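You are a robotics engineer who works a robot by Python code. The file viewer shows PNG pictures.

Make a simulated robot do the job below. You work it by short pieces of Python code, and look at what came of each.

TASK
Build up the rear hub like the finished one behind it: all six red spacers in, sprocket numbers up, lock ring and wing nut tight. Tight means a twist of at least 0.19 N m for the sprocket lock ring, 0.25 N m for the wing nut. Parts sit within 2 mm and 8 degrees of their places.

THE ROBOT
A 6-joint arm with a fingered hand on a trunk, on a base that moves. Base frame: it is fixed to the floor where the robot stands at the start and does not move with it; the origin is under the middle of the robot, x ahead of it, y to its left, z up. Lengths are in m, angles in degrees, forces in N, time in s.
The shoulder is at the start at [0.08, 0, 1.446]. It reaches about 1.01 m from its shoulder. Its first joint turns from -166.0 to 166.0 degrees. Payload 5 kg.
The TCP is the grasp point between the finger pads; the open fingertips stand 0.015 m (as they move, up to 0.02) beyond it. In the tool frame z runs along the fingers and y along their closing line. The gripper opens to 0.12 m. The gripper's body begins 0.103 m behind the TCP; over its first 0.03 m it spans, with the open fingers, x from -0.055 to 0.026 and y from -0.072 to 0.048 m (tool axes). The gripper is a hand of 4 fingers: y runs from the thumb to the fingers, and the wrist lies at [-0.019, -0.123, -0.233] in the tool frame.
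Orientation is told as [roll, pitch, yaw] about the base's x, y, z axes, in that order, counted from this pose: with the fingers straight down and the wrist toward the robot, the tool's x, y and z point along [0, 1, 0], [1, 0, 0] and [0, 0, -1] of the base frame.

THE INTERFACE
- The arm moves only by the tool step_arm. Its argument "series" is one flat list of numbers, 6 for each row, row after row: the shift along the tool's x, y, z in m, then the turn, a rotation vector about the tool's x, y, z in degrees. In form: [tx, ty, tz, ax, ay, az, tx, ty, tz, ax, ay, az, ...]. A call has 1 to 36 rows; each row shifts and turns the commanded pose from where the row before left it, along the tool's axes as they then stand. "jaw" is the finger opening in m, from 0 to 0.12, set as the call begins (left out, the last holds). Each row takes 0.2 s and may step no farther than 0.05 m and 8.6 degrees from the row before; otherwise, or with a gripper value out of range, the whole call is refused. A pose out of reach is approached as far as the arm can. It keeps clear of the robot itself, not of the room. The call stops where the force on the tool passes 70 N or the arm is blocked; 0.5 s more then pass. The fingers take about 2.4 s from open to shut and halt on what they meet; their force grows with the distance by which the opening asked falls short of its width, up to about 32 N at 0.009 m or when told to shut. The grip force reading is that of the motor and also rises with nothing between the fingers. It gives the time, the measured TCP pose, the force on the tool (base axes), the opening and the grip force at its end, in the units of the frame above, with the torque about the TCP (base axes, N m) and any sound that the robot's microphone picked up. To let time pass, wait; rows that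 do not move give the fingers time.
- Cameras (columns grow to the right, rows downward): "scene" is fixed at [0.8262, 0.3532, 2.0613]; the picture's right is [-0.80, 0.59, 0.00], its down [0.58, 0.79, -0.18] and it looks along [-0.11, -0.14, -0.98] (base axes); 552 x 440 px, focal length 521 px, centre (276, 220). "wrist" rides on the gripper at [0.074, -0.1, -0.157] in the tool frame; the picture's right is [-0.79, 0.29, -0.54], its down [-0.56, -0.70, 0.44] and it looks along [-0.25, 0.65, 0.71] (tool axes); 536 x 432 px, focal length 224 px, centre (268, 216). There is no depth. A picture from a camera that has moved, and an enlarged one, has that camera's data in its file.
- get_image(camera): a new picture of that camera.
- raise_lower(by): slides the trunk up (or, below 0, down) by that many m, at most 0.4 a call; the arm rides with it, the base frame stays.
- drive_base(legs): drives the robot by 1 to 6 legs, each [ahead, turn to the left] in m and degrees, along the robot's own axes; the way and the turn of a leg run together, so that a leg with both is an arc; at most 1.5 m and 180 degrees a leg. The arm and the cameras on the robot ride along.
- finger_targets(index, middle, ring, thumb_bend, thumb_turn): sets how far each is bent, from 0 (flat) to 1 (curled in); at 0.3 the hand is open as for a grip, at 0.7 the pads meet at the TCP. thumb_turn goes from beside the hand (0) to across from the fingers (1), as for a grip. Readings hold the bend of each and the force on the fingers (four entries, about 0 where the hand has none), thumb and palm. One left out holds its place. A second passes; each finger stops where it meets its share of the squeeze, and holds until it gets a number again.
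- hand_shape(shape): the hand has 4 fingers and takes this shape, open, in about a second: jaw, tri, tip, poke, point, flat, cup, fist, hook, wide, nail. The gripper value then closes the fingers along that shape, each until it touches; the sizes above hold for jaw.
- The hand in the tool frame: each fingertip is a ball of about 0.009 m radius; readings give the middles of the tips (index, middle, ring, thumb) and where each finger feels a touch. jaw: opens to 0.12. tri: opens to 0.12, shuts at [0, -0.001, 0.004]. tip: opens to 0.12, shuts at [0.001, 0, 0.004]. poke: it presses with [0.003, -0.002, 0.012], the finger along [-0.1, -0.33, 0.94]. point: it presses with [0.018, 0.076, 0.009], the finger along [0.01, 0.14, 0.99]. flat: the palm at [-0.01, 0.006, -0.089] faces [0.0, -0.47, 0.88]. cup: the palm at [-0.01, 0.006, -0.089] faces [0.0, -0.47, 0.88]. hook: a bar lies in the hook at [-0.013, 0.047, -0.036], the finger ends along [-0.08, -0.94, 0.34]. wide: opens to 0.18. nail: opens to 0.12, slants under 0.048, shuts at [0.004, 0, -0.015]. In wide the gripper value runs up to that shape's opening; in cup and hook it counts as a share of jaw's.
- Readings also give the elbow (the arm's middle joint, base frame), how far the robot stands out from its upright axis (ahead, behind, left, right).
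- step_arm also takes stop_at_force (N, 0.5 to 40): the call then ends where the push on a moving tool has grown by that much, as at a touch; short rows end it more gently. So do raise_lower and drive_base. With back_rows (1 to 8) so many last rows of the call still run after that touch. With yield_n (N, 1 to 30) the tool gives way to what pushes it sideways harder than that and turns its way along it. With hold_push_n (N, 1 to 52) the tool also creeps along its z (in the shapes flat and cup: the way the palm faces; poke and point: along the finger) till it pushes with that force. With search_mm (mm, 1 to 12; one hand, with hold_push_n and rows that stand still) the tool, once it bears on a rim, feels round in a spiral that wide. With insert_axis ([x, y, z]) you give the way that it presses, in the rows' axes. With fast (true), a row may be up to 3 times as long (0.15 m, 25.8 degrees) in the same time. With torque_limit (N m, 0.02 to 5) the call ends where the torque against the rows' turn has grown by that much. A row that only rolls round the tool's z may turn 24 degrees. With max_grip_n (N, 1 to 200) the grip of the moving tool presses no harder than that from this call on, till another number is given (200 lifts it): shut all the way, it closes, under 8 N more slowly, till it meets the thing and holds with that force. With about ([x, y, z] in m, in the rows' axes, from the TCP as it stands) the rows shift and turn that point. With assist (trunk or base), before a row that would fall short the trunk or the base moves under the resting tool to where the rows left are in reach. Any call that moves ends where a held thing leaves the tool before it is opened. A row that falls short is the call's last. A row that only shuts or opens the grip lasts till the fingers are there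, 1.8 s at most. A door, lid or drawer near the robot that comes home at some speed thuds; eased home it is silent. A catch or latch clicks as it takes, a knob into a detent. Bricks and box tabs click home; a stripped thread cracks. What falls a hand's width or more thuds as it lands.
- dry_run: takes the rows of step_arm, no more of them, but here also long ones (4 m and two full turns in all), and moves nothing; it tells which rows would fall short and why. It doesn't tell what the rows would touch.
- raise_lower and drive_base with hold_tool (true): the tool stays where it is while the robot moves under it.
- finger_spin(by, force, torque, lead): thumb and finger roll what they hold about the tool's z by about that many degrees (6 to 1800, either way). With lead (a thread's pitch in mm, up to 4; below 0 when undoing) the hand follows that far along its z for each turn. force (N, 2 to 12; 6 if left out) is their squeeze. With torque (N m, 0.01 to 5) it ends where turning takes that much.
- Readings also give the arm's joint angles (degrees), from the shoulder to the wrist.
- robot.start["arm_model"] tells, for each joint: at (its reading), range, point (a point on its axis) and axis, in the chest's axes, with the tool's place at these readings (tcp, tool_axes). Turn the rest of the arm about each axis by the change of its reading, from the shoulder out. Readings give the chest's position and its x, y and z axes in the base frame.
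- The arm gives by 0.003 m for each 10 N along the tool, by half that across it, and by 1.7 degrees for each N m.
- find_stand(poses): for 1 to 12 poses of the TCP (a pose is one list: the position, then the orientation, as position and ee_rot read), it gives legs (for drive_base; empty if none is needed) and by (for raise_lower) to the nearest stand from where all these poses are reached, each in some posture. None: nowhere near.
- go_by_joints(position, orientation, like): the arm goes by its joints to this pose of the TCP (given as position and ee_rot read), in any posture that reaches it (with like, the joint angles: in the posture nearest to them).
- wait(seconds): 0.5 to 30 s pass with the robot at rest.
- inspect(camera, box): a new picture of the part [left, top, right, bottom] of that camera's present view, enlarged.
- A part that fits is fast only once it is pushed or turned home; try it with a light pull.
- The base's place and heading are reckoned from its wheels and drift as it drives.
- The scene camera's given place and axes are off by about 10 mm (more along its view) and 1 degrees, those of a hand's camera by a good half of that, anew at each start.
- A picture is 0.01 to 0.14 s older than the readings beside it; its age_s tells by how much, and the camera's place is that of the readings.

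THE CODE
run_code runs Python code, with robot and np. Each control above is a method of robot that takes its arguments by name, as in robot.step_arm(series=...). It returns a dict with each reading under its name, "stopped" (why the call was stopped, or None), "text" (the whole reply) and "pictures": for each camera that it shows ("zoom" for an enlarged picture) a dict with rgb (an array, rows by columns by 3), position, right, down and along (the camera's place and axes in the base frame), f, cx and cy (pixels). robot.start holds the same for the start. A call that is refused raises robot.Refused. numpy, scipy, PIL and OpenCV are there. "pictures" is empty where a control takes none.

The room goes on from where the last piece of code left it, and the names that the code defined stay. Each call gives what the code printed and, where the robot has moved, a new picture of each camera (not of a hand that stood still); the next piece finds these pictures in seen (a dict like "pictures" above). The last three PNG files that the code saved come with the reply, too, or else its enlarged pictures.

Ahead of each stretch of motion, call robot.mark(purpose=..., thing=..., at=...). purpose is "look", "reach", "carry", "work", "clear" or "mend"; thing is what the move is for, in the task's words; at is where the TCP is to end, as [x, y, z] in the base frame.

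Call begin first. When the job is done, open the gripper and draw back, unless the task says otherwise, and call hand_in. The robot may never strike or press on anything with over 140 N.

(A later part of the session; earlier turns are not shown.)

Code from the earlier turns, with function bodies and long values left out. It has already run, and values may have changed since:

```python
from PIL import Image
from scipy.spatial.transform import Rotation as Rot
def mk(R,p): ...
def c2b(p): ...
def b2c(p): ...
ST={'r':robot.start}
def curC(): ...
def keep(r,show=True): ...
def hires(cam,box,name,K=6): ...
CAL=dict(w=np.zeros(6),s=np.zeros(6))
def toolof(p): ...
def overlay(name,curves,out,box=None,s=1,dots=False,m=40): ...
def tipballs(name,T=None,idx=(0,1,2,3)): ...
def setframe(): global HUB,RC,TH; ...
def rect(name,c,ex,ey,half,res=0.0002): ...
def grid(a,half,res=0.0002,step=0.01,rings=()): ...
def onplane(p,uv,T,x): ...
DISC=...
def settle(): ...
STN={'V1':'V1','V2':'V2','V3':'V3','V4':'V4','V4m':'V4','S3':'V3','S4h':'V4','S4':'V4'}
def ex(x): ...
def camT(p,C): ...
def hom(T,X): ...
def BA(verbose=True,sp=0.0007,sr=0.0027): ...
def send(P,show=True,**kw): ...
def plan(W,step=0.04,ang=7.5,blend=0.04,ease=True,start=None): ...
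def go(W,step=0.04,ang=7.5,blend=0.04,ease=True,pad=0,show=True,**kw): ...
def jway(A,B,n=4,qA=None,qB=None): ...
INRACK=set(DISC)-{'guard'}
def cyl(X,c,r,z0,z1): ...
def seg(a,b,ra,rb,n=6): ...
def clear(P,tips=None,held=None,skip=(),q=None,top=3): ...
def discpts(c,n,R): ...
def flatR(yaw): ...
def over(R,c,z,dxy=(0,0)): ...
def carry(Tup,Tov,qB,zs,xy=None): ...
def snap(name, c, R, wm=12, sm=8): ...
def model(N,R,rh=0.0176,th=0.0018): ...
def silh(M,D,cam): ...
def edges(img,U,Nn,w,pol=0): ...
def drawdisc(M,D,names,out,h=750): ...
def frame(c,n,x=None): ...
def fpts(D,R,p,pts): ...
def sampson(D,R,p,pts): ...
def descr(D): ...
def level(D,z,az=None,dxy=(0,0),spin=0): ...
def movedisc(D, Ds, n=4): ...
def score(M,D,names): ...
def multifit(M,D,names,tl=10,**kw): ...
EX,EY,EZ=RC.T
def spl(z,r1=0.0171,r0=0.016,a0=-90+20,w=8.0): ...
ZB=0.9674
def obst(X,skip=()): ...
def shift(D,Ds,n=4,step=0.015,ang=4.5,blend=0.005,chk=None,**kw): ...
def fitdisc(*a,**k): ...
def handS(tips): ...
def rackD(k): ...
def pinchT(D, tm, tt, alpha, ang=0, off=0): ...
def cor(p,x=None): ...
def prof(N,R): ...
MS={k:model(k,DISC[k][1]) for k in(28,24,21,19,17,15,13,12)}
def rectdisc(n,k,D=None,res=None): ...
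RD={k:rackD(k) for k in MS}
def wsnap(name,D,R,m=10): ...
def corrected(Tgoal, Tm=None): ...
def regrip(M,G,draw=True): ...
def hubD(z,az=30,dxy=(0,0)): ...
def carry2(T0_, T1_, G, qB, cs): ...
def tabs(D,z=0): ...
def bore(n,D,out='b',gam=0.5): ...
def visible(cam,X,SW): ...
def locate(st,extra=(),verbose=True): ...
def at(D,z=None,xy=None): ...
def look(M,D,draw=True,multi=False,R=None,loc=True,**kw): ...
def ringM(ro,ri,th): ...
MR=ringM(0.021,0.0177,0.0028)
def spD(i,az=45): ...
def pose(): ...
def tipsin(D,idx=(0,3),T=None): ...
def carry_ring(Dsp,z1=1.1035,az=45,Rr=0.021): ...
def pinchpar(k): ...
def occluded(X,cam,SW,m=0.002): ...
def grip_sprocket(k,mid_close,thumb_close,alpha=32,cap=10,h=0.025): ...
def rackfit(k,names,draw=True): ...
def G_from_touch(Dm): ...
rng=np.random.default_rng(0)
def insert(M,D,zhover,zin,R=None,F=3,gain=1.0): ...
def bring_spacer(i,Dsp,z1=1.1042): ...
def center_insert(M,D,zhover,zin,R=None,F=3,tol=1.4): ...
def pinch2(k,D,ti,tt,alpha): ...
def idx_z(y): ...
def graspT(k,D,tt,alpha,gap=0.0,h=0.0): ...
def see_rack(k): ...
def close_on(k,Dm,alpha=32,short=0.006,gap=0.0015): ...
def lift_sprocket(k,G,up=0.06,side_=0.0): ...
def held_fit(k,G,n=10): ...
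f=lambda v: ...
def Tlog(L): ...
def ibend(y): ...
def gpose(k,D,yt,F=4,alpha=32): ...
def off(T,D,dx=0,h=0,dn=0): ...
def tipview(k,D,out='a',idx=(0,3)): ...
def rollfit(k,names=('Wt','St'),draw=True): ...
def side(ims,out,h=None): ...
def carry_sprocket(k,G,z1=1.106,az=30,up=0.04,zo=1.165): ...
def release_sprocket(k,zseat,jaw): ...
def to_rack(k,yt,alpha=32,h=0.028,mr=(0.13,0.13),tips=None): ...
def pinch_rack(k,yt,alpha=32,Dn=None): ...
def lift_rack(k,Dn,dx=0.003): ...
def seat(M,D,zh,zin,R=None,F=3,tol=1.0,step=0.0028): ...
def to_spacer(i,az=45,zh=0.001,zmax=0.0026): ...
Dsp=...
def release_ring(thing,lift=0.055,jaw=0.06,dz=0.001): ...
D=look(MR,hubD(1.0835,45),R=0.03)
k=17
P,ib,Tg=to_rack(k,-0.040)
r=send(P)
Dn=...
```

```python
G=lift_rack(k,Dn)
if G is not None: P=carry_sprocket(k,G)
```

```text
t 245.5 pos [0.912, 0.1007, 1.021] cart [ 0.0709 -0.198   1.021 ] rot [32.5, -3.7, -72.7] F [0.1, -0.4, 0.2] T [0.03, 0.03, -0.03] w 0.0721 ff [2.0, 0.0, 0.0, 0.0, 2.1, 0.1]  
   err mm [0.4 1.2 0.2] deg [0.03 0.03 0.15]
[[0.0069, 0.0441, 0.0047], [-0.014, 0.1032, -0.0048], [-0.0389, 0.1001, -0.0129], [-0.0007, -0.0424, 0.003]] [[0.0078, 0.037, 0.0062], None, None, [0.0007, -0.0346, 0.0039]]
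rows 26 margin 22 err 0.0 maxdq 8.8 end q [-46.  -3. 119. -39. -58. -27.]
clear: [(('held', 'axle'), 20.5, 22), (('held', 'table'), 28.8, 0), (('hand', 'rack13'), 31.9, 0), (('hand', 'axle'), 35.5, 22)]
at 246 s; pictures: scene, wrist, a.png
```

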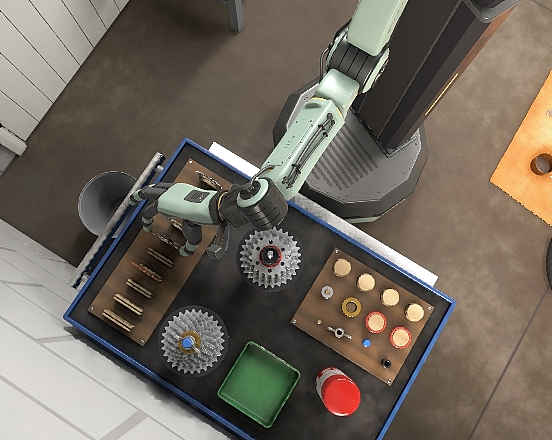

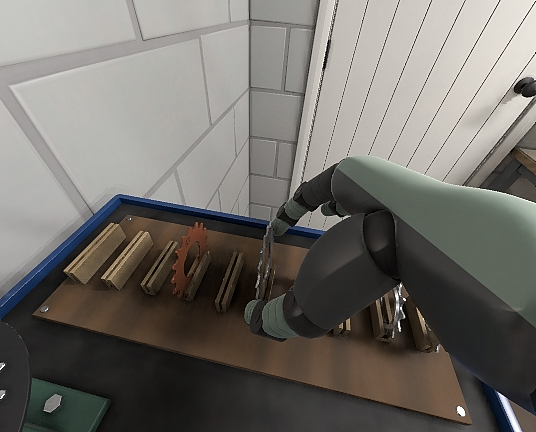

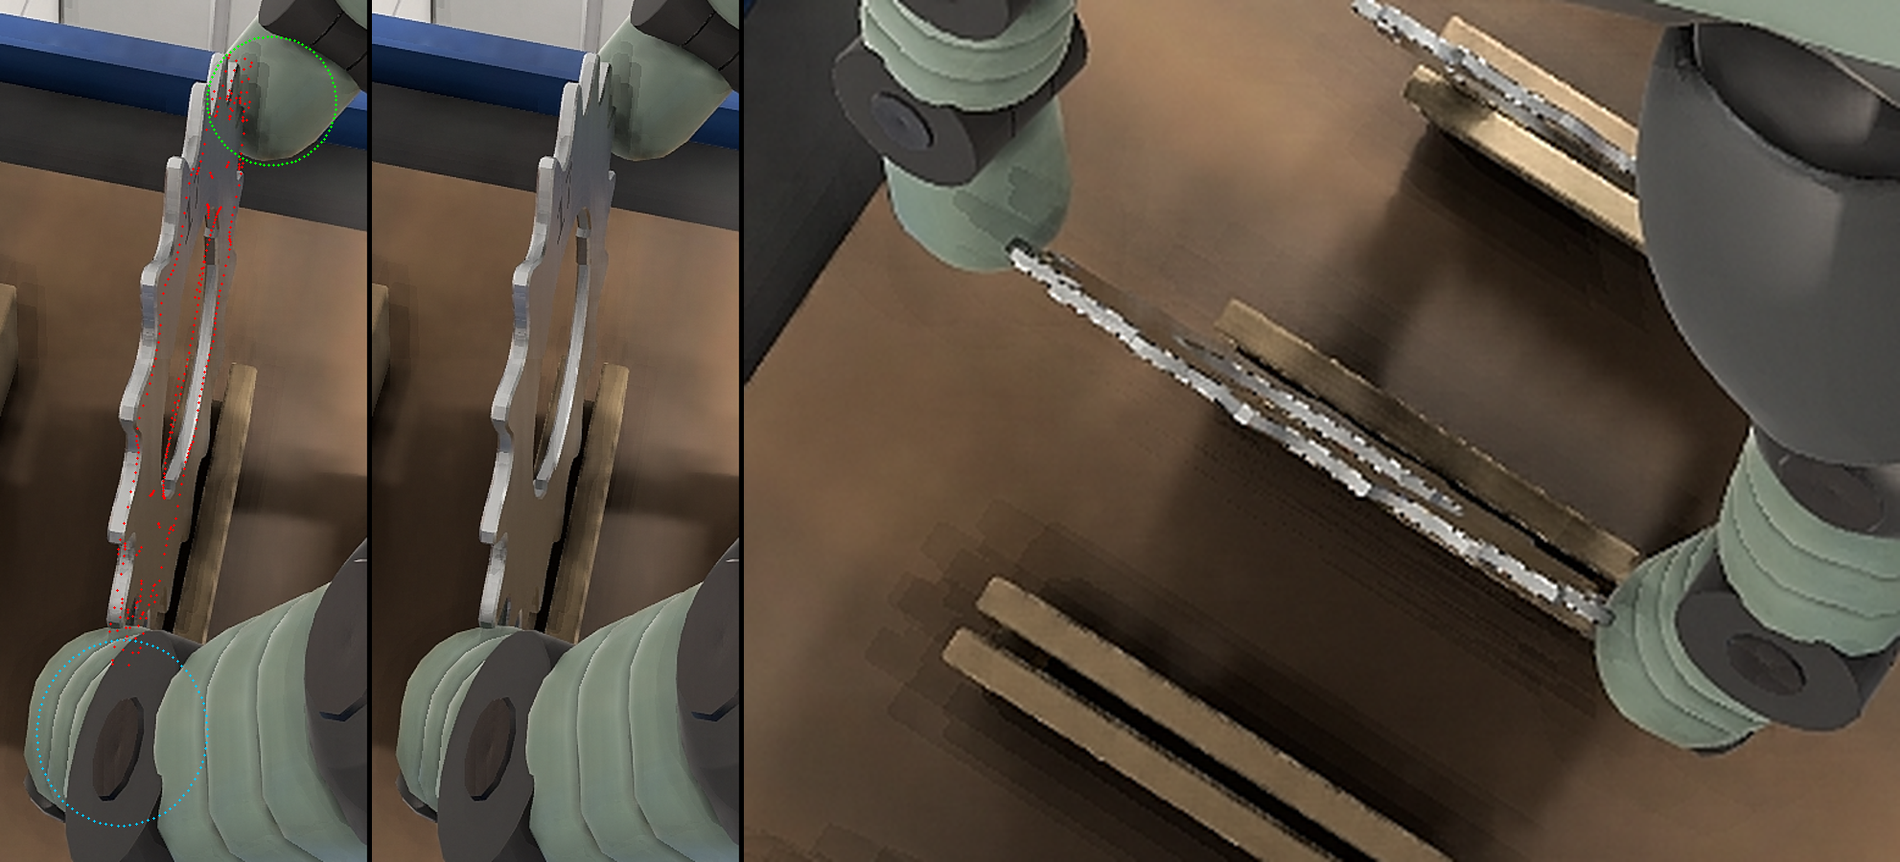

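```python
def gridfit(k,D0,names=('Wt','St'),n=30):
    best=[]
    for i in range(n):
        E=D0@ex(rng.normal(size=6)*[.0007,.001,.0012,.06,.02,.02]*(i>0));E=fitdisc(MS[k],E,list(names),ws=(8,5,3),verbose=False,wsig=0.0003,prior=[.002,.002,.003,.1,.1,.05]);best.append((score(MS[k],E,list(names)),E))
    best.sort(key=lambda b:-b[0])
    for s,E in best[:4]:
        X=np.linalg.inv(RD[k])@E;print(round(float(s),3),'mm',f(X[:3,3]),'deg',np.degrees(Rot.from_matrix(X[:3,:3]).as_rotvec()).round(1))
    return best[0][1]
D=gridfit(k,pose()@G@ex([0,0,0,-0.08,0,0]));tipsin(D,T=toolof('Wt'));drawdisc(MS[k],D,['Wt','St'],'a',h=800)
print('bottom in slot frame',f(hom(np.linalg.inv(RD[k])@D,np.array([0,-DISC[k][1],0]))))
hires('wrist',[262,190,312,245],'Wi');overlay('Wi',tipballs('Wi',idx=(0,)),'b',box=(0,0,300,330),s=3,dots=True);None
```

```text
1.259 mm 2.1 19.8 -3.4 deg [ 1.4  0.8 -1.7]
1.199 mm -0.4 20.3 -4.2 deg [-1.5  1.1 -1.3]
1.184 mm 0.7 17.2 -2.0 deg [-2.9  1.   2. ]
1.181 mm 1.7 16.5 -3.3 deg [-3.6  1.3 -4.5]
tips [[41.8, 0.9, 5.2], [-44.4, -9.8, 3.1]] touch [[35.0, -0.6, 2.8], [-36.5, -9.1, 2.3]] grip 1.8
bottom in slot frame 1.0 -16.8 -4.4
at 246 s; pictures: a.png, b.png
```

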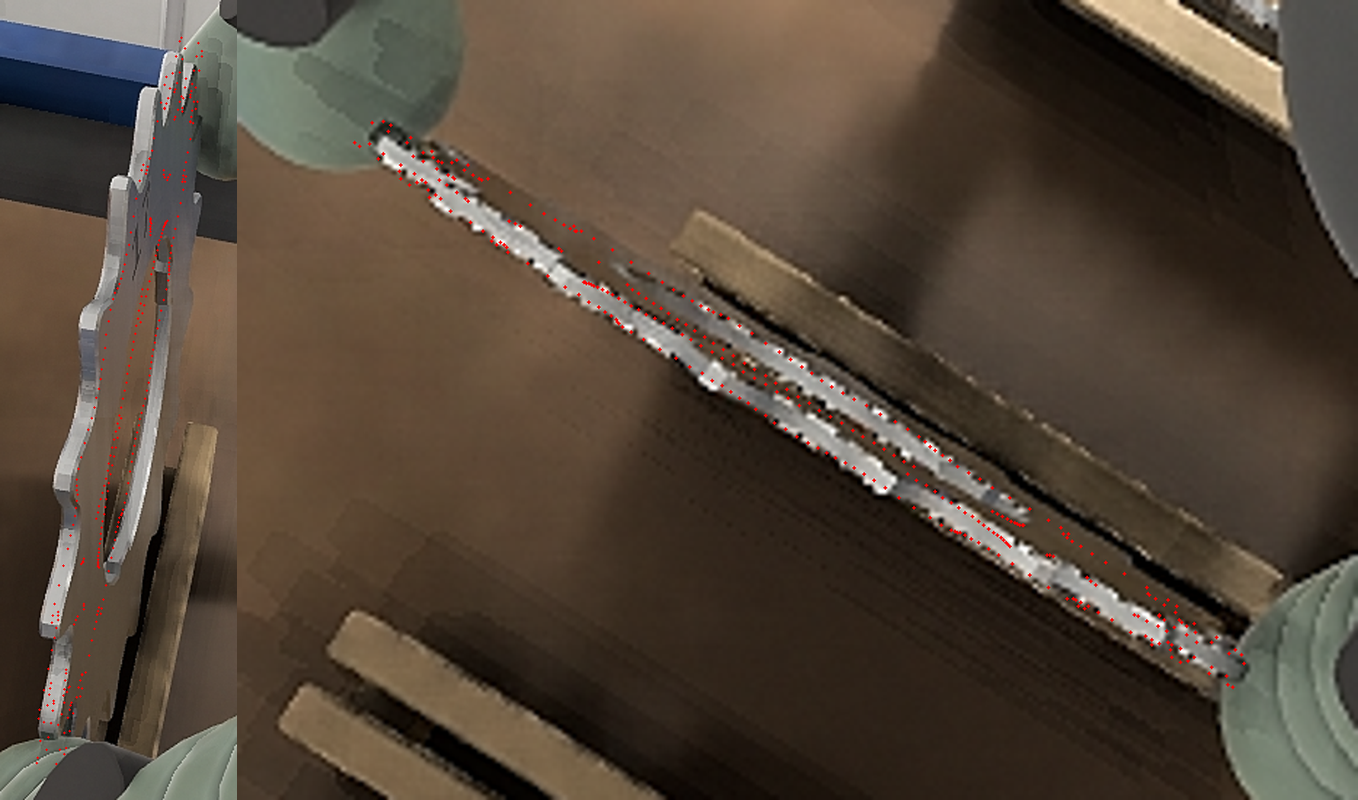

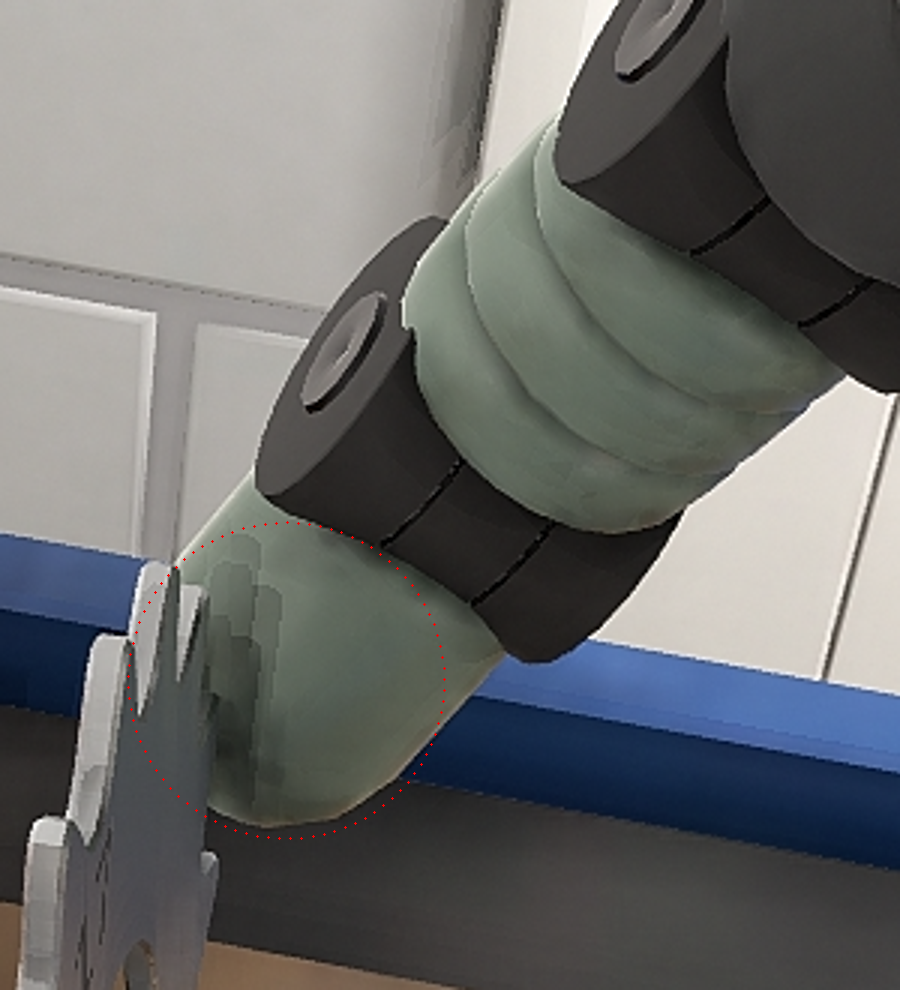

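```python
D0=pose()@G;X=np.linalg.inv(RD[k])@D0;print('pred mm',f(X[:3,3]))
ims=[]
for tl,dz,yw in((-4,-0.0005,0.8),(-5.5,-0.001,0.8),(-7,-0.001,0.8)):
    E=D0@ex([0,0,dz,np.radians(tl),np.radians(yw),0]);P_,_=silh(MS[k],E,cor('Wt'));ims.append(overlay('Wt',[hom(E,P_)],None,s='fit',dots=True,m=25))
side(ims,'a',h=1100)
ims=[]
for tl,dz,yw in((-4,-0.0005,0.8),(-7,-0.001,0.8)):
    E=D0@ex([0,0,dz,np.radians(tl),np.radians(yw),0]);P_,_=silh(MS[k],E,cor('St'));ims.append(overlay('St',[hom(E,P_)],None,s='fit',dots=True,m=25))
side(ims,'b',h=620)
```

```text
pred mm 0.7 19.2 -2.2
at 246 s; pictures: a.png, b.png
```

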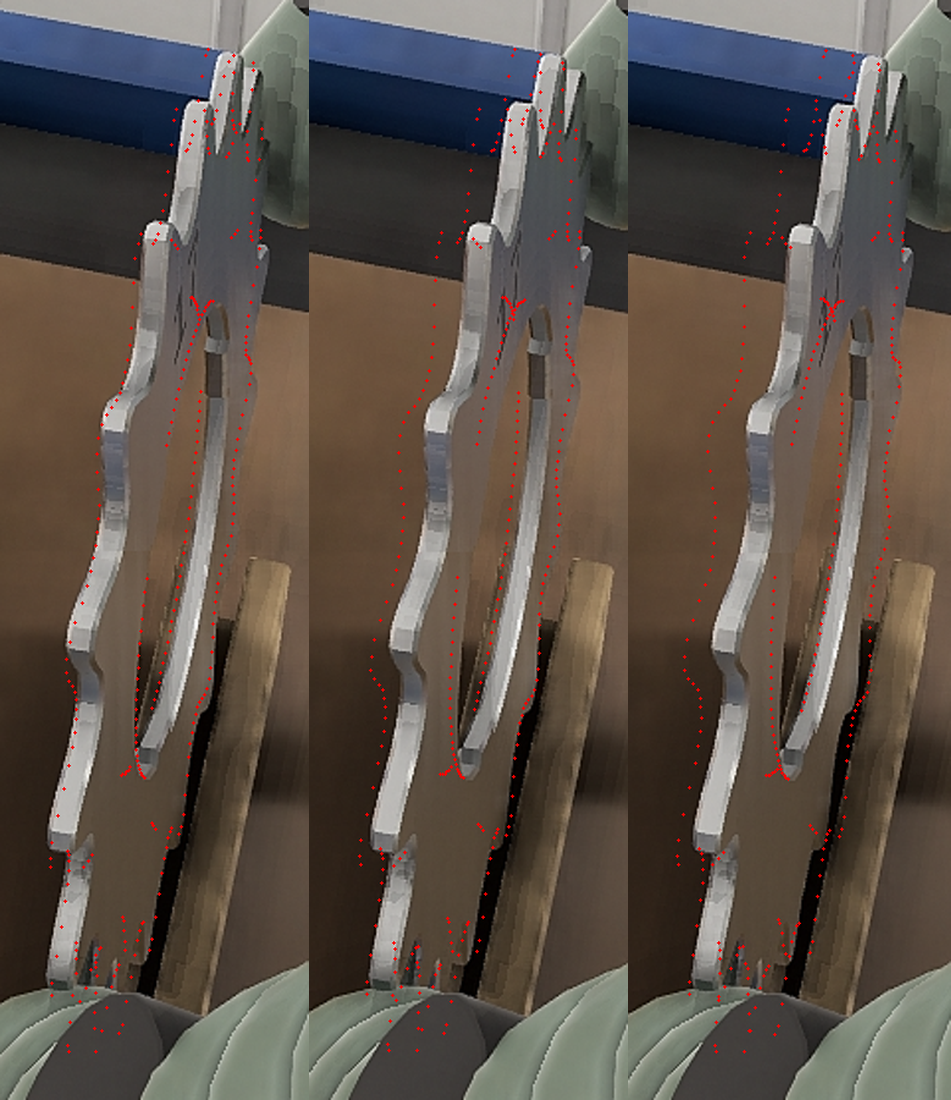

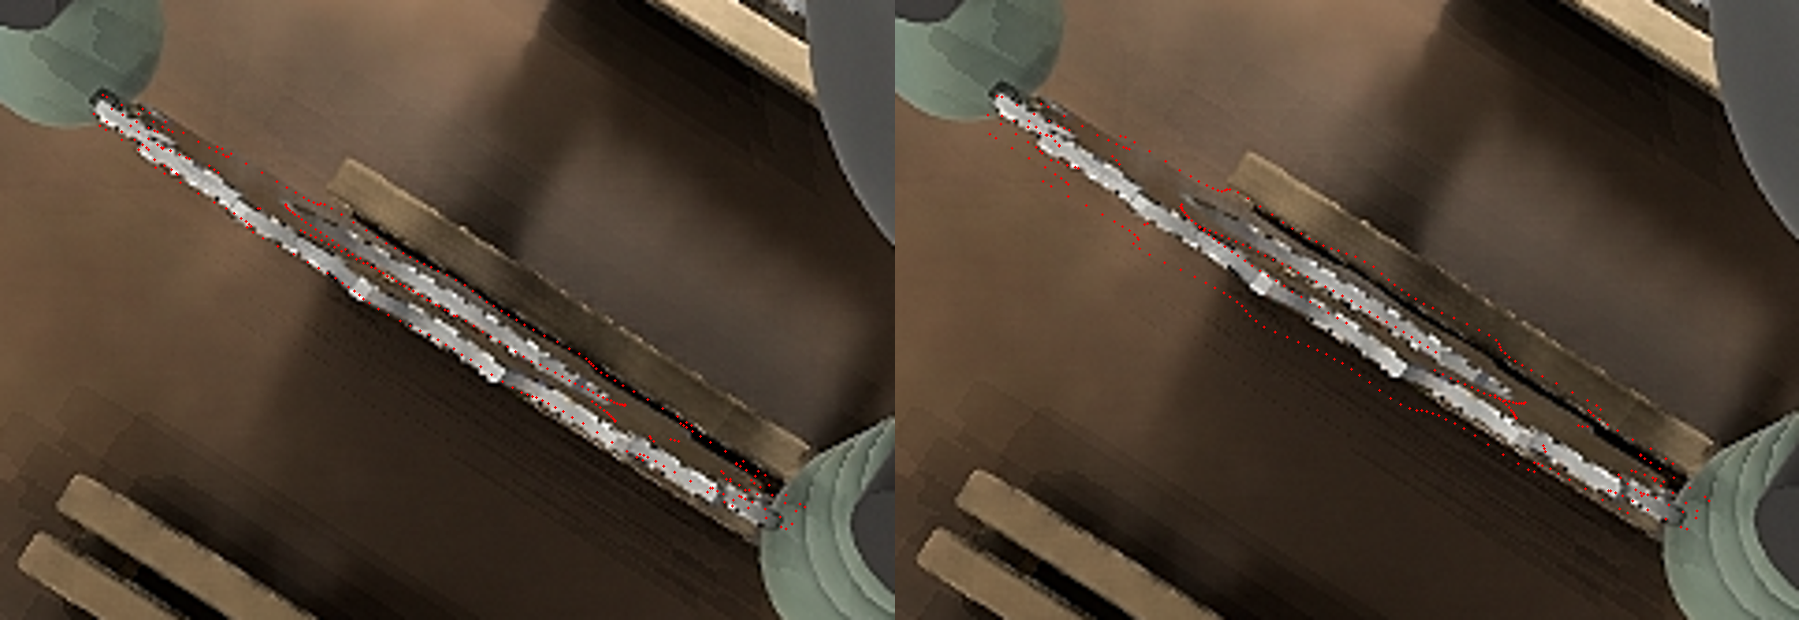

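```python
hires('wrist',[205,240,290,320],'Wr');STN.pop('Wr',None)
def rails(x,h,L=0.024,g=0.0016,w=0.005):
    C=[]
    for s in(-1,1):
        a,b=x+s*g,x+s*(g+w)
        C.append(np.array([c2b(p) for p in([a,-0.1992-L,ZB+h],[a,-0.1992+L,ZB+h],[b,-0.1992+L,ZB+h],[b,-0.1992-L,ZB+h],[a,-0.1992-L,ZB+h])]))
        C.append(np.array([c2b(p) for p in([a,-0.1992+L,ZB+h],[a,-0.1992+L,ZB],[b,-0.1992+L,ZB],[b,-0.1992+L,ZB+h])]))
    return C
a=overlay('Wr',rails(0.1135,0.014,0.0335)+rails(0.0755,0.014,0.025),None,box=(0,0,510,480),s=2)
b=overlay('St',rails(0.1135,0.014,0.0335)+rails(0.0755,0.014,0.025),None,s=2)
side([a,b],'a',h=900)
```

```text
at 246 s; pictures: a.png
```

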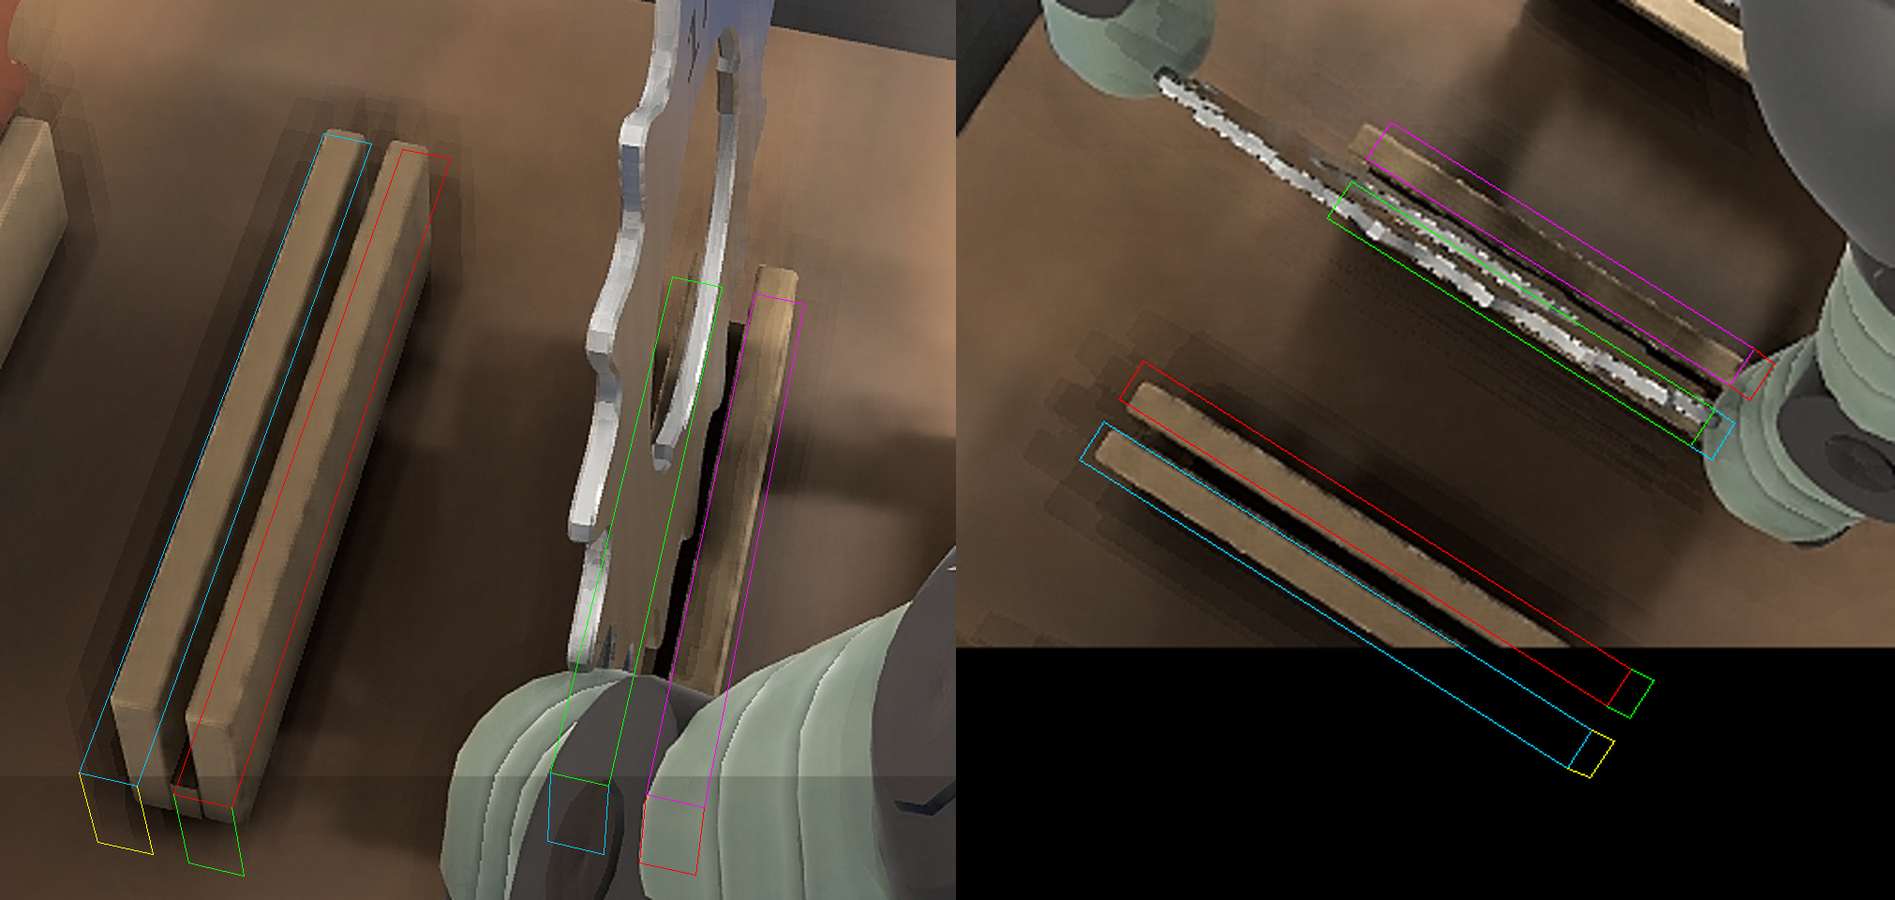

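```python
def ibend(y): return float(np.interp(y,[0.009,0.0685,0.0786,0.0816,0.111],[0.7,0.3,0.24,0.2,0.03]))
INRACK.add(17)
W=[off(ST['cmd'],RD[k],-0.0002,-0.005,0.0007),off(ST['cmd'],RD[k],-0.001,-0.0178,0.002)]
robot.mark(purpose='mend',thing='sprocket 17',at=[float(x) for x in W[-1][:3,3]])
r=send(plan(W,step=0.004,blend=0.002,ease=False),stop_at_force=2);print(r['fingertips'],r['touch']);tipsin(RD[k],T=pose())
if not r['stopped']:
    r=keep(robot.finger_targets(index=0.39));tipsin(RD[k],T=pose())
tipview(k,RD[k])
```

```text
t 246.9 pos [0.9099, 0.0989, 1.0035] cart [ 0.0683 -0.1988  1.0035] rot [32.5, -3.7, -72.7] F [-0.6, -0.1, -0.7] T [0.02, -0.04, -0.01] w 0.0721 ff [1.9, 0.0, 0.1, 0.0, 2.0, 0.0]  
   err mm [-0.3 -0.6  0.5] deg [0.03 0.03 0.15]
[[0.0069, 0.0441, 0.0047], [-0.014, 0.1032, -0.0048], [-0.0389, 0.1001, -0.0129], [-0.0007, -0.0424, 0.003]] [[0.0091, 0.0371, 0.006], None, None, [0.0022, -0.0343, 0.0038]]
tips [[43.9, 2.1, 3.6], [-42.5, -6.1, 2.5]] touch [[37.2, 1.8, 0.4], [-34.3, -4.7, 0.4]] grip 2.0
t 247.9 pos [0.9098, 0.0989, 1.0038] cart [ 0.0682 -0.1988  1.0038] rot [32.5, -3.7, -72.7] F [-0.2, -0.3, 0.2] T [-0.03, -0.03, 0.0] w 0.0838 ff [0.0, 0.0, 0.0, 0.0, 0.2, 0.0]  
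tips [[54.6, 1.8, 3.6], [-44.8, -5.3, 2.2]] touch [] grip 0.8
at 248 s; pictures: scene, wrist, a.png
```

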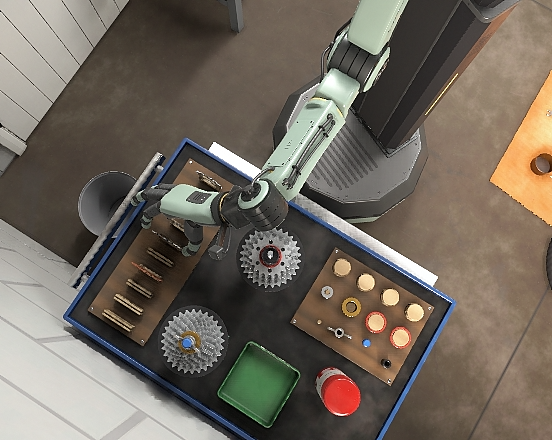

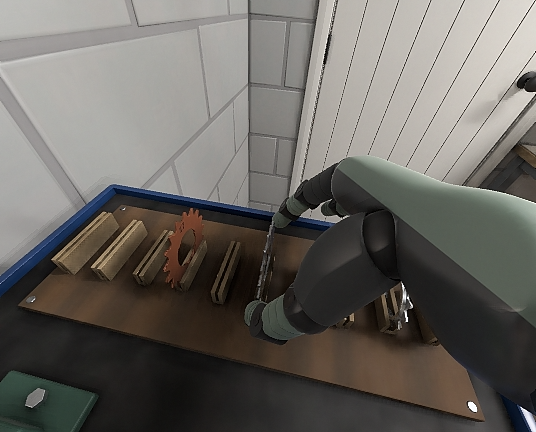

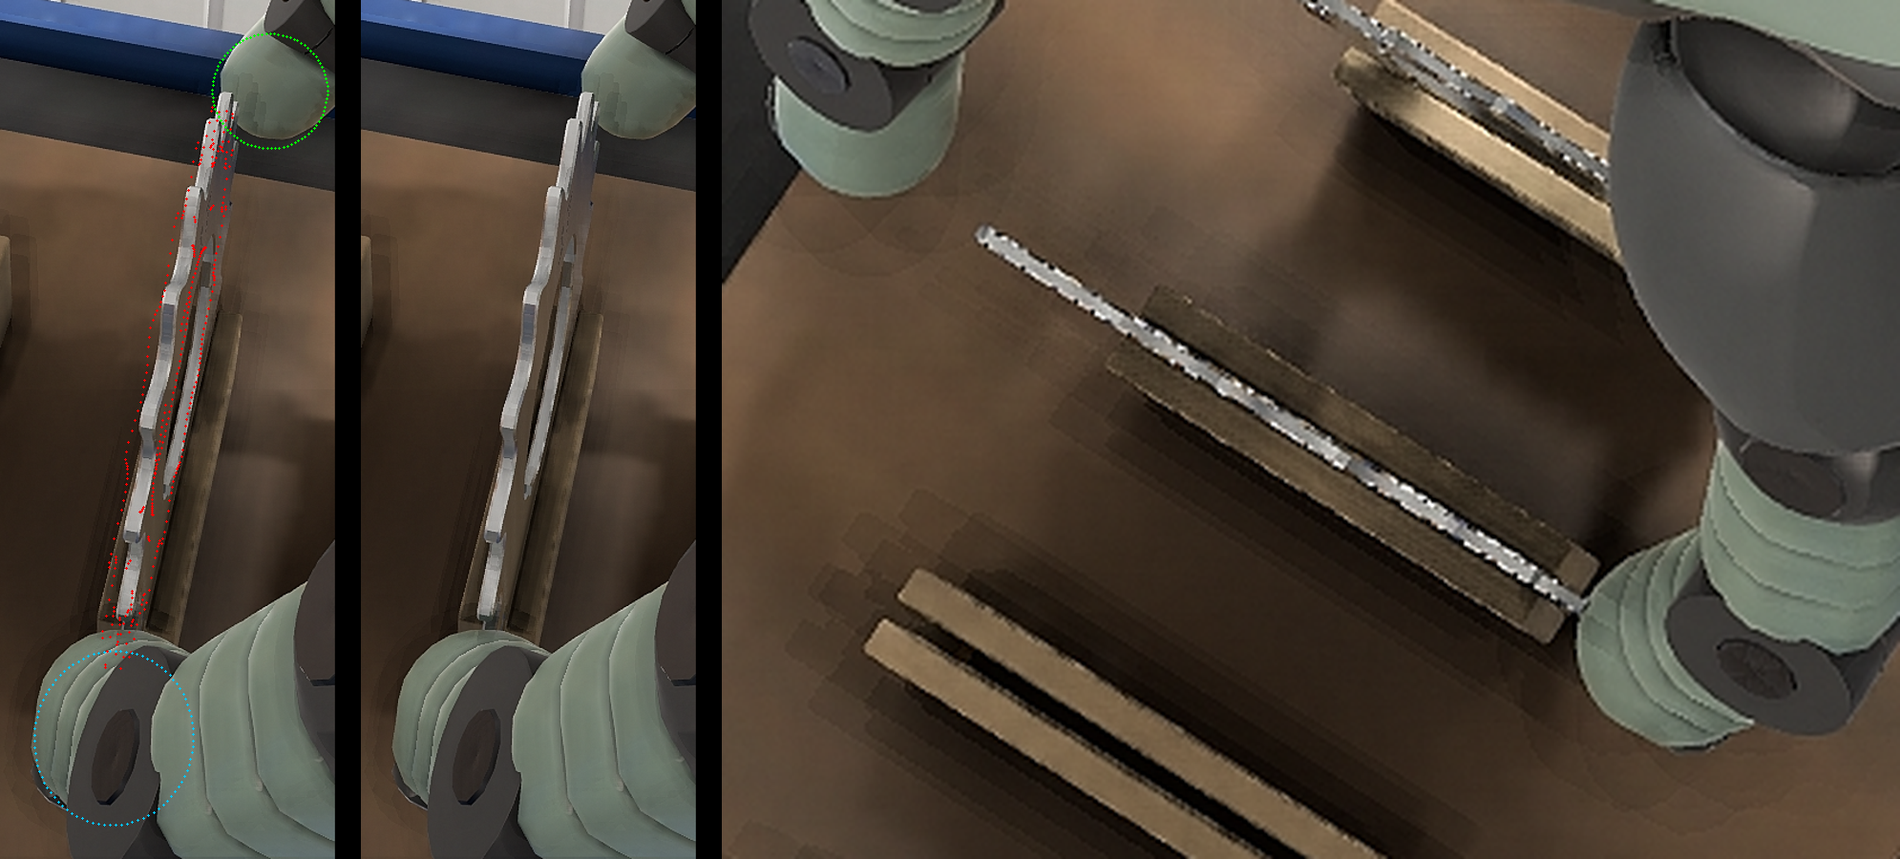

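```python
def gpose(k,D,yt,F=4.5,alpha=32):
    tt=[-0.0002,yt-F/800,0.0037-0.0001*F];L=2*(DISC[k][1]+0.0063)*np.cos(np.radians(pinchpar(k)[0]));y=tt[1]+np.sqrt(L*L-0.008**2)
    return pinchT(D,[0.0078,y,0.0047],tt,alpha,*pinchpar(k)),y,F/800+0.001
def see_rack(k,D0=None):
    D0=RD[k] if D0 is None else D0
    wsnap('Wg',D0,DISC[k][1],14);STN.pop('Wg',None);CAL['TT'].pop('Wg',None)
    best=max(((score(MS[k],E,['Wg']),i,E) for i,E in enumerate([D0@ex([a,0,b,0,0,0]) for a in(-.002,-.001,0,.001,.002) for b in np.arange(-.003,.0031,.0005)])),key=lambda x:x[0])[2]
    Dm=fitdisc(MS[k],best,['Wg'],ws=(6,4,3),wsig=1e-5,prior=[.001,.001,.001,.01,.005,.02],verbose=False);X=np.linalg.inv(D0)@Dm;print('seen offset (disc axes) mm',f(X[:3,3]),np.degrees(Rot.from_matrix(X[:3,:3]).as_rotvec()).round(1))
    P_,_=silh(MS[k],Dm,cor('Wg'));im=overlay('Wg',[hom(Dm,P_)],None,s='fit',dots=True);side([im],'b',h=700)
    return mk(D0[:3,:3],Dm[:3,3])
def miss(k,Dn,yt,alpha=32):
    # where the hand stands against the planned pinch pose, in the sprocket's axes, from the wrist picture alone
    Tg,y,sh=gpose(k,Dn,yt,alpha=alpha);e=Dn[:3,:3].T@(toolof('Wg')[:3,3]-Tg[:3,3]);print('hand - plan',f(e));return e,y,sh
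Dn=see_rack(k);e,y,sh=miss(k,Dn,-0.040);print(y,sh)
```

```text
seen offset (disc axes) mm 2.0 -0.1 0.5 [ 0.   0.7 -1.4]
hand - plan -6.0 2.4 2.1
0.03943360946887445 0.006625
at 248 s; pictures: b.png
```

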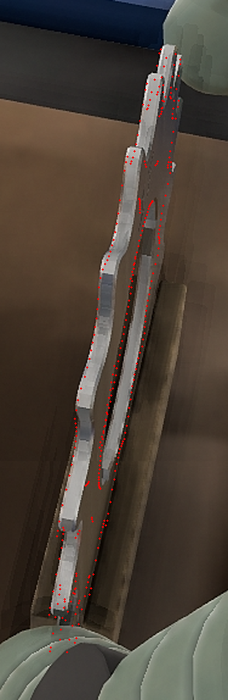

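```python
W=[off(ST['cmd'],Dn,-0.002,-0.001,-0.0012),off(ST['cmd'],Dn,0,-0.002,-0.0024)]
r=send(W,stop_at_force=2.5);Dn=see_rack(k,Dn);e,y,sh=miss(k,Dn,-0.040)
if abs(e[2])<0.0009:
    r=keep(robot.finger_targets(index=round(ibend(y),3)));tipsin(Dn,T=toolof('Wg'));print(r['fingertips'],r.get('mean force'))
tipview(k,Dn)
```

```text
t 248.7 pos [0.9111, 0.0995, 1.002] cart [ 0.0696 -0.1988  1.002 ] rot [32.5, -3.7, -72.6] F [-0.8, 0.5, 0.8] T [0.0, -0.03, -0.01] w 0.0837 ff [0.1, 0.1, 0.0, 0.1, 0.7, 0.1]  
   err mm [-1.3 -0.5  1. ] deg [0.03 0.03 0.25]
seen offset (disc axes) mm 2.8 0.3 -1.6 [-0.   0.9  0.7]
hand - plan -7.9 0.3 -0.6
t 250.0 pos [0.9122, 0.0984, 1.0016] cart [ 0.0702 -0.2002  1.0016] rot [32.5, -3.7, -72.7] F [0.2, -1.1, 0.7] T [-0.02, 0.01, 0.0] w 0.0715 ff [4.5, 0.0, 0.0, 0.0, 3.2, 0.0]  
tips [[34.8, 0.7, 0.1], [-50.9, -8.6, 0.9]] touch [[27.5, 0.3, -0.7], [-43.0, -6.7, -0.9]] grip 3.2
[[0.0076, 0.0392, 0.0044], [-0.014, 0.1032, -0.0048], [-0.0389, 0.1001, -0.0129], [-0.0023, -0.0464, 0.0028]] [-0.1, -0.34, 0.31]
at 250 s; pictures: scene, wrist, b.png, a.png
```

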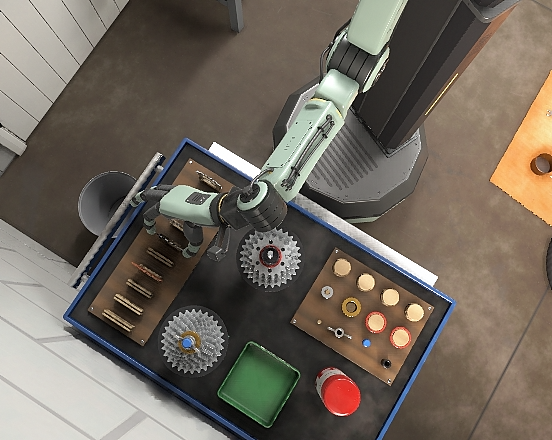

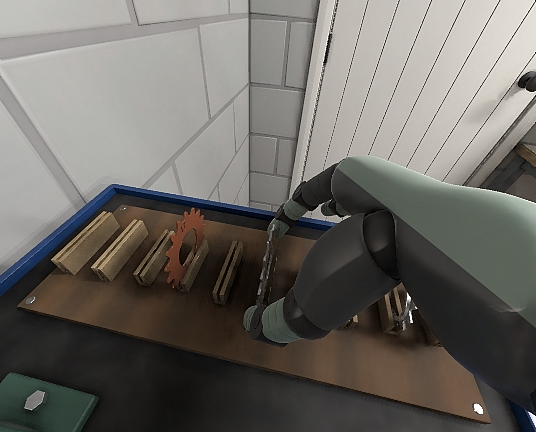

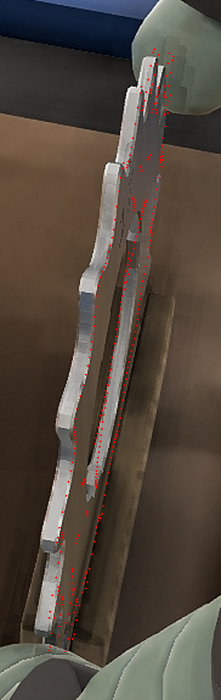

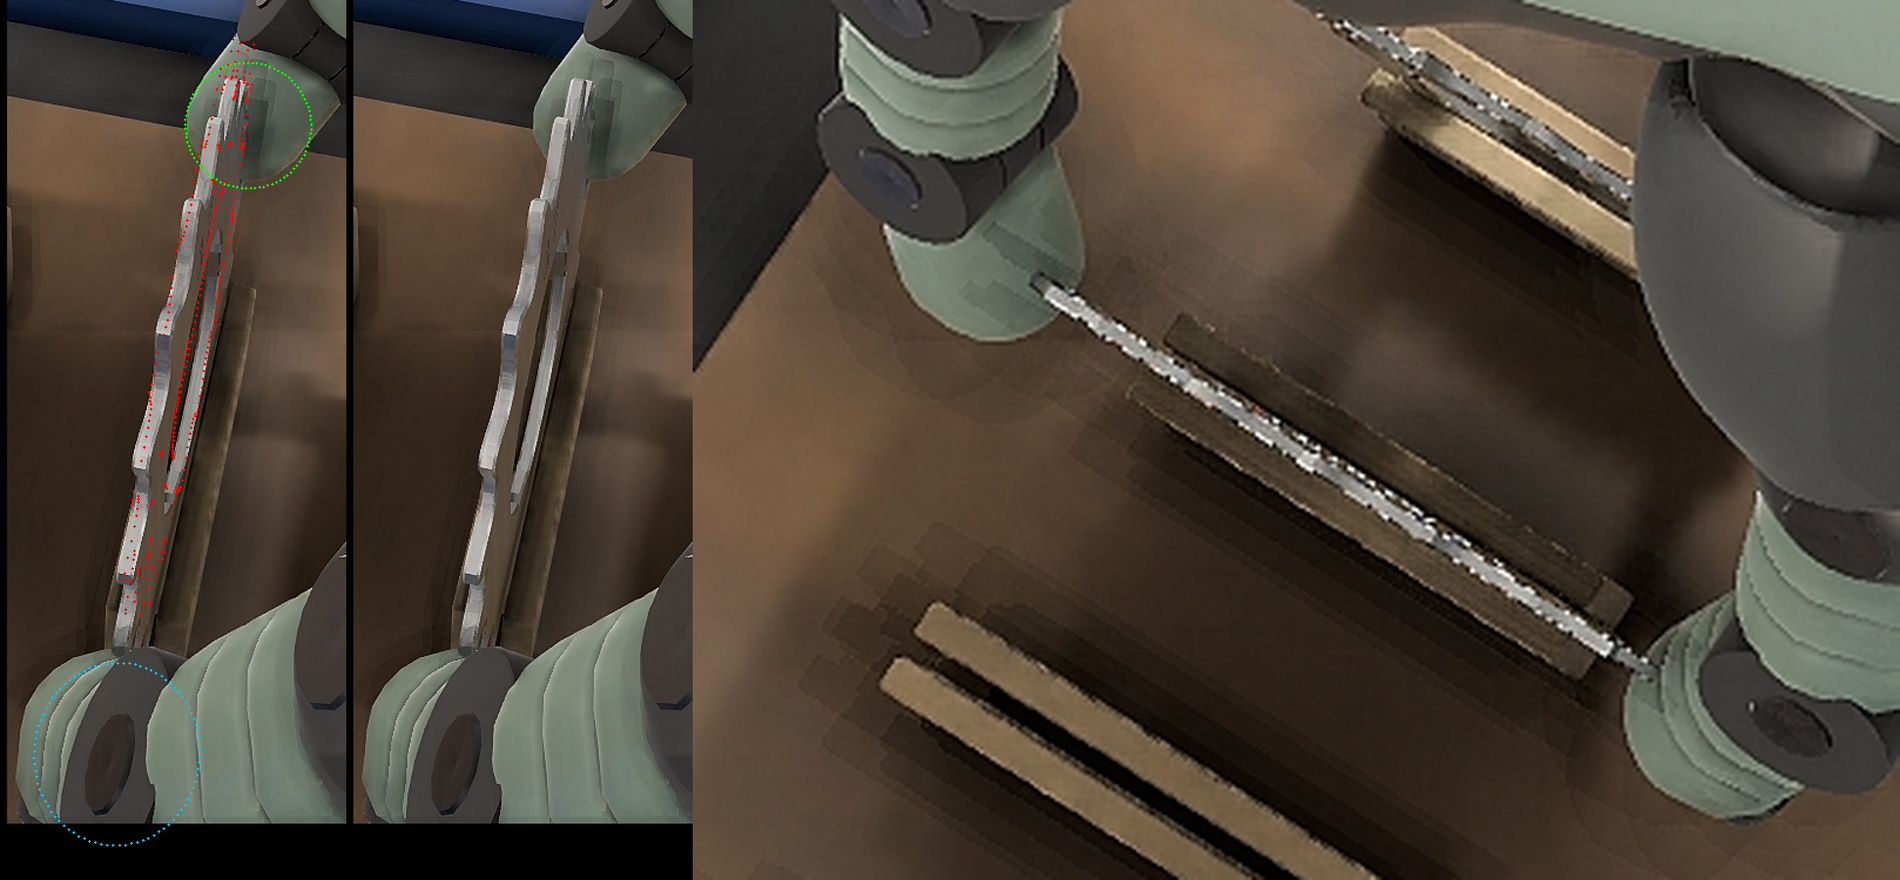

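```python
def lift_rack(k,Dn,dx=0.002,dn=0.0,up=0.023):
    G=G_from_touch(Dn)
    robot.mark(purpose='carry',thing='sprocket %d'%k,at=[float(x) for x in (hubD(1.095)@np.linalg.inv(G))[:3,3]])
    A0=off(ST['cmd'],RD[k],dx*0.6,0.003,dn*0.5);A=off(ST['cmd'],RD[k],dx,up,dn)
    r=send([A0]+plan(A,step=0.005,ease=False,start=A0),stop_at_force=2.5);print(r['fingertips'],r['touch'])
    if r['stopped'] or sum(t is not None for t in r['touch'])<2: tipview(k,pose()@G);return None
    INRACK.discard(k);G=G_from_touch(pose()@G);tipview(k,pose()@G);return G
G=lift_rack(k,Dn)
if G is not None: P=carry_sprocket(k,G,up=0.035)
```

```text
t 251.6 pos [0.9127, 0.0972, 1.0242] cart [ 0.0702 -0.2015  1.0242] rot [32.5, -3.7, -72.7] F [0.0, -0.4, 0.4] T [0.01, 0.02, -0.01] w 0.0716 ff [3.7, 0.0, 0.1, 0.0, 3.7, 0.0]  
   err mm [-0.7 -1.3  0.2] deg [0.03 0.03 0.15]
[[0.007, 0.0391, 0.0047], [-0.014, 0.1032, -0.0048], [-0.0389, 0.1001, -0.0129], [-0.0017, -0.0481, 0.0016]] [[0.007, 0.0326, 0.004], None, None, [0.0001, -0.0401, 0.0021]]
rows 26 margin 23 err 0.0 maxdq 8.7 end q [-45.  -2. 118. -39. -58. -27.]
clear: [(('held', 'axle'), 20.3, 22), (('held', 'table'), 32.5, 0), (('hand', 'axle'), 34.4, 22), (('hand', 'rack13'), 35.6, 0)]
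at 252 s; pictures: scene, wrist, a.png
```

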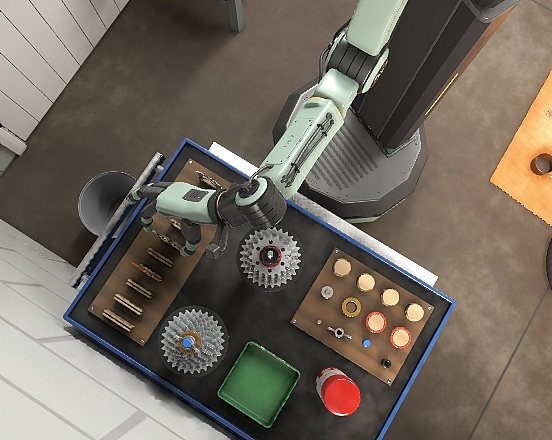

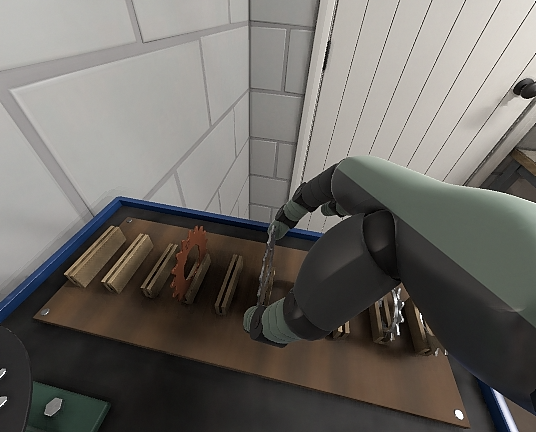

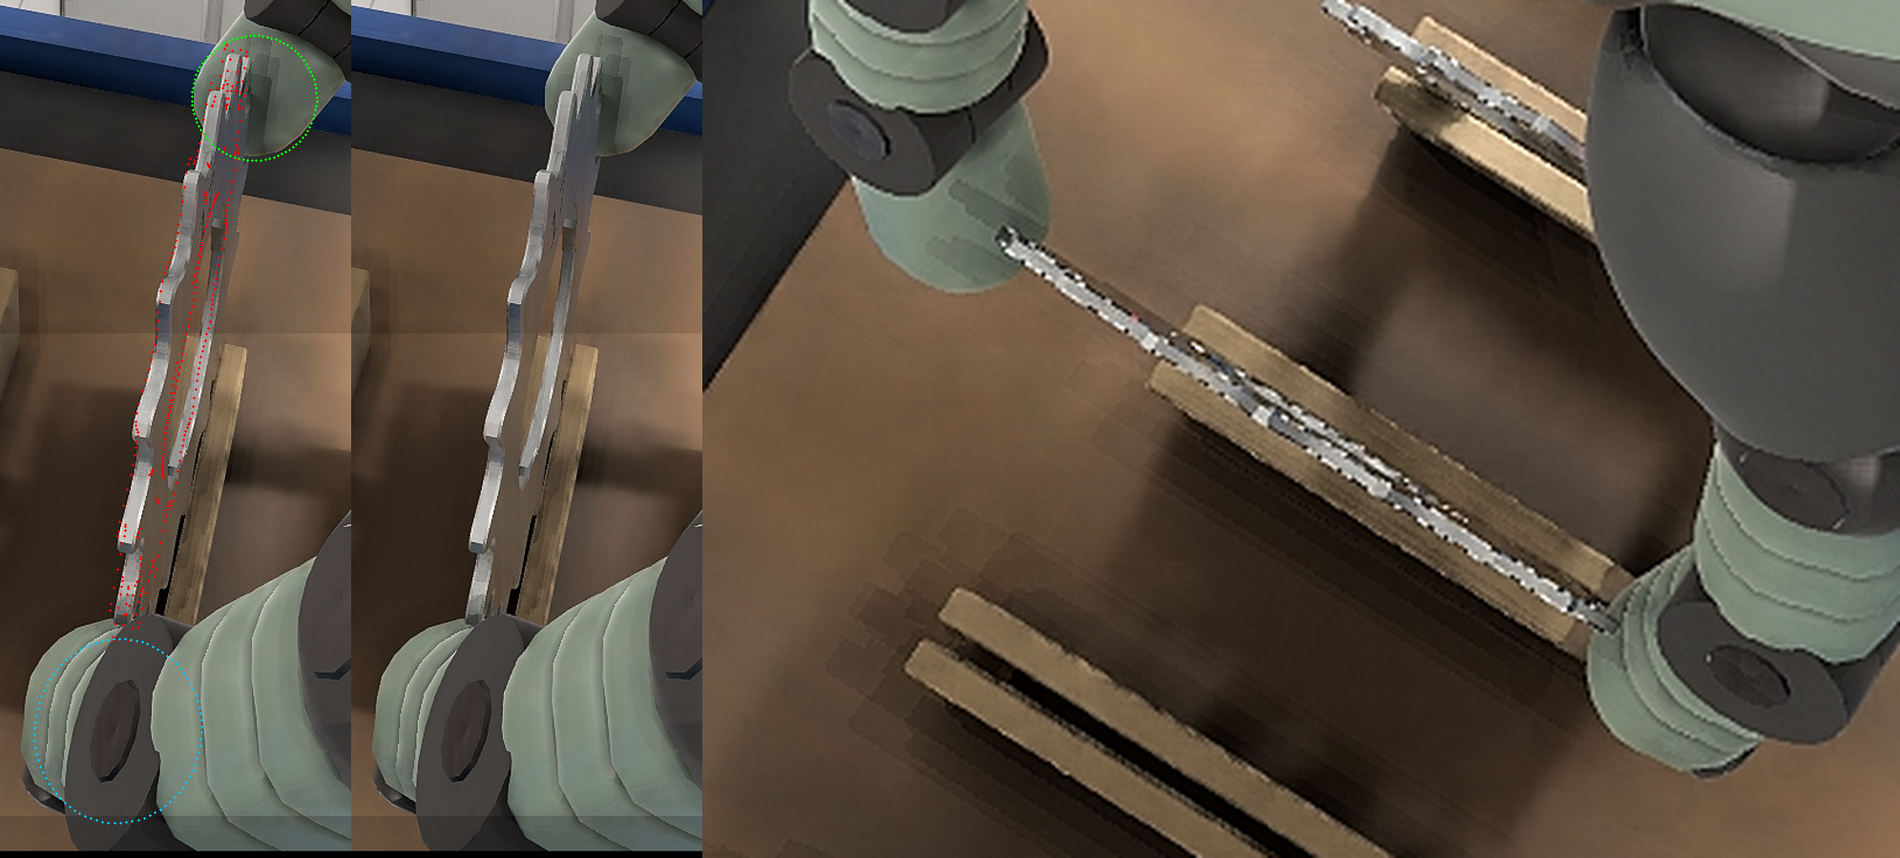

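```python
r=send(P[:-3]);print(r['fingertips'],r['touch'])
if not r['stopped']:
    D=look(MS[k],pose()@G,multi=True);tipsin(D,T=pose());Image.open('a.png').save('c.png')
```

```text
t 256.7 pos [0.778, 0.2513, 1.1649] cart [ 0.006  -0.0072  1.1649] rot [-55.5, -7.9, 53.9] F [0.3, 0.6, -0.3] T [0.02, -0.04, 0.01] w 0.0717 ff [3.5, 0.1, 0.1, 0.0, 3.5, 0.1]  
   err mm [ 0.3 -0.5  0.4] deg [ 0.1  -0.33  0.22]
[[0.0074, 0.0381, 0.0048], [-0.014, 0.1032, -0.0048], [-0.0389, 0.1001, -0.0129], [-0.0009, -0.0475, 0.0027]] [[0.0081, 0.0307, 0.0035], None, None, [-0.0001, -0.0396, 0.0038]]
locate ['b4', 'hL'] res 0.5 d mm [ 0.12  1.35 -0.35]
at [   1.59   -7.29 1156.61] tilt [-1.44 -1.52] az 27.72 inl [(186, 0.6), (297, 0.89)] woff [-0.06 -0.18  0.02] bias [-0.19 -0.07 -0.22  0.27]
tips [[41.8, -0.7, 3.4], [-43.9, -8.4, 2.7]] touch [[34.3, 0.3, 2.8], [-35.9, -8.5, 2.3]] grip 3.6
at 257 s; pictures: scene, wrist, a.png, c.png
```

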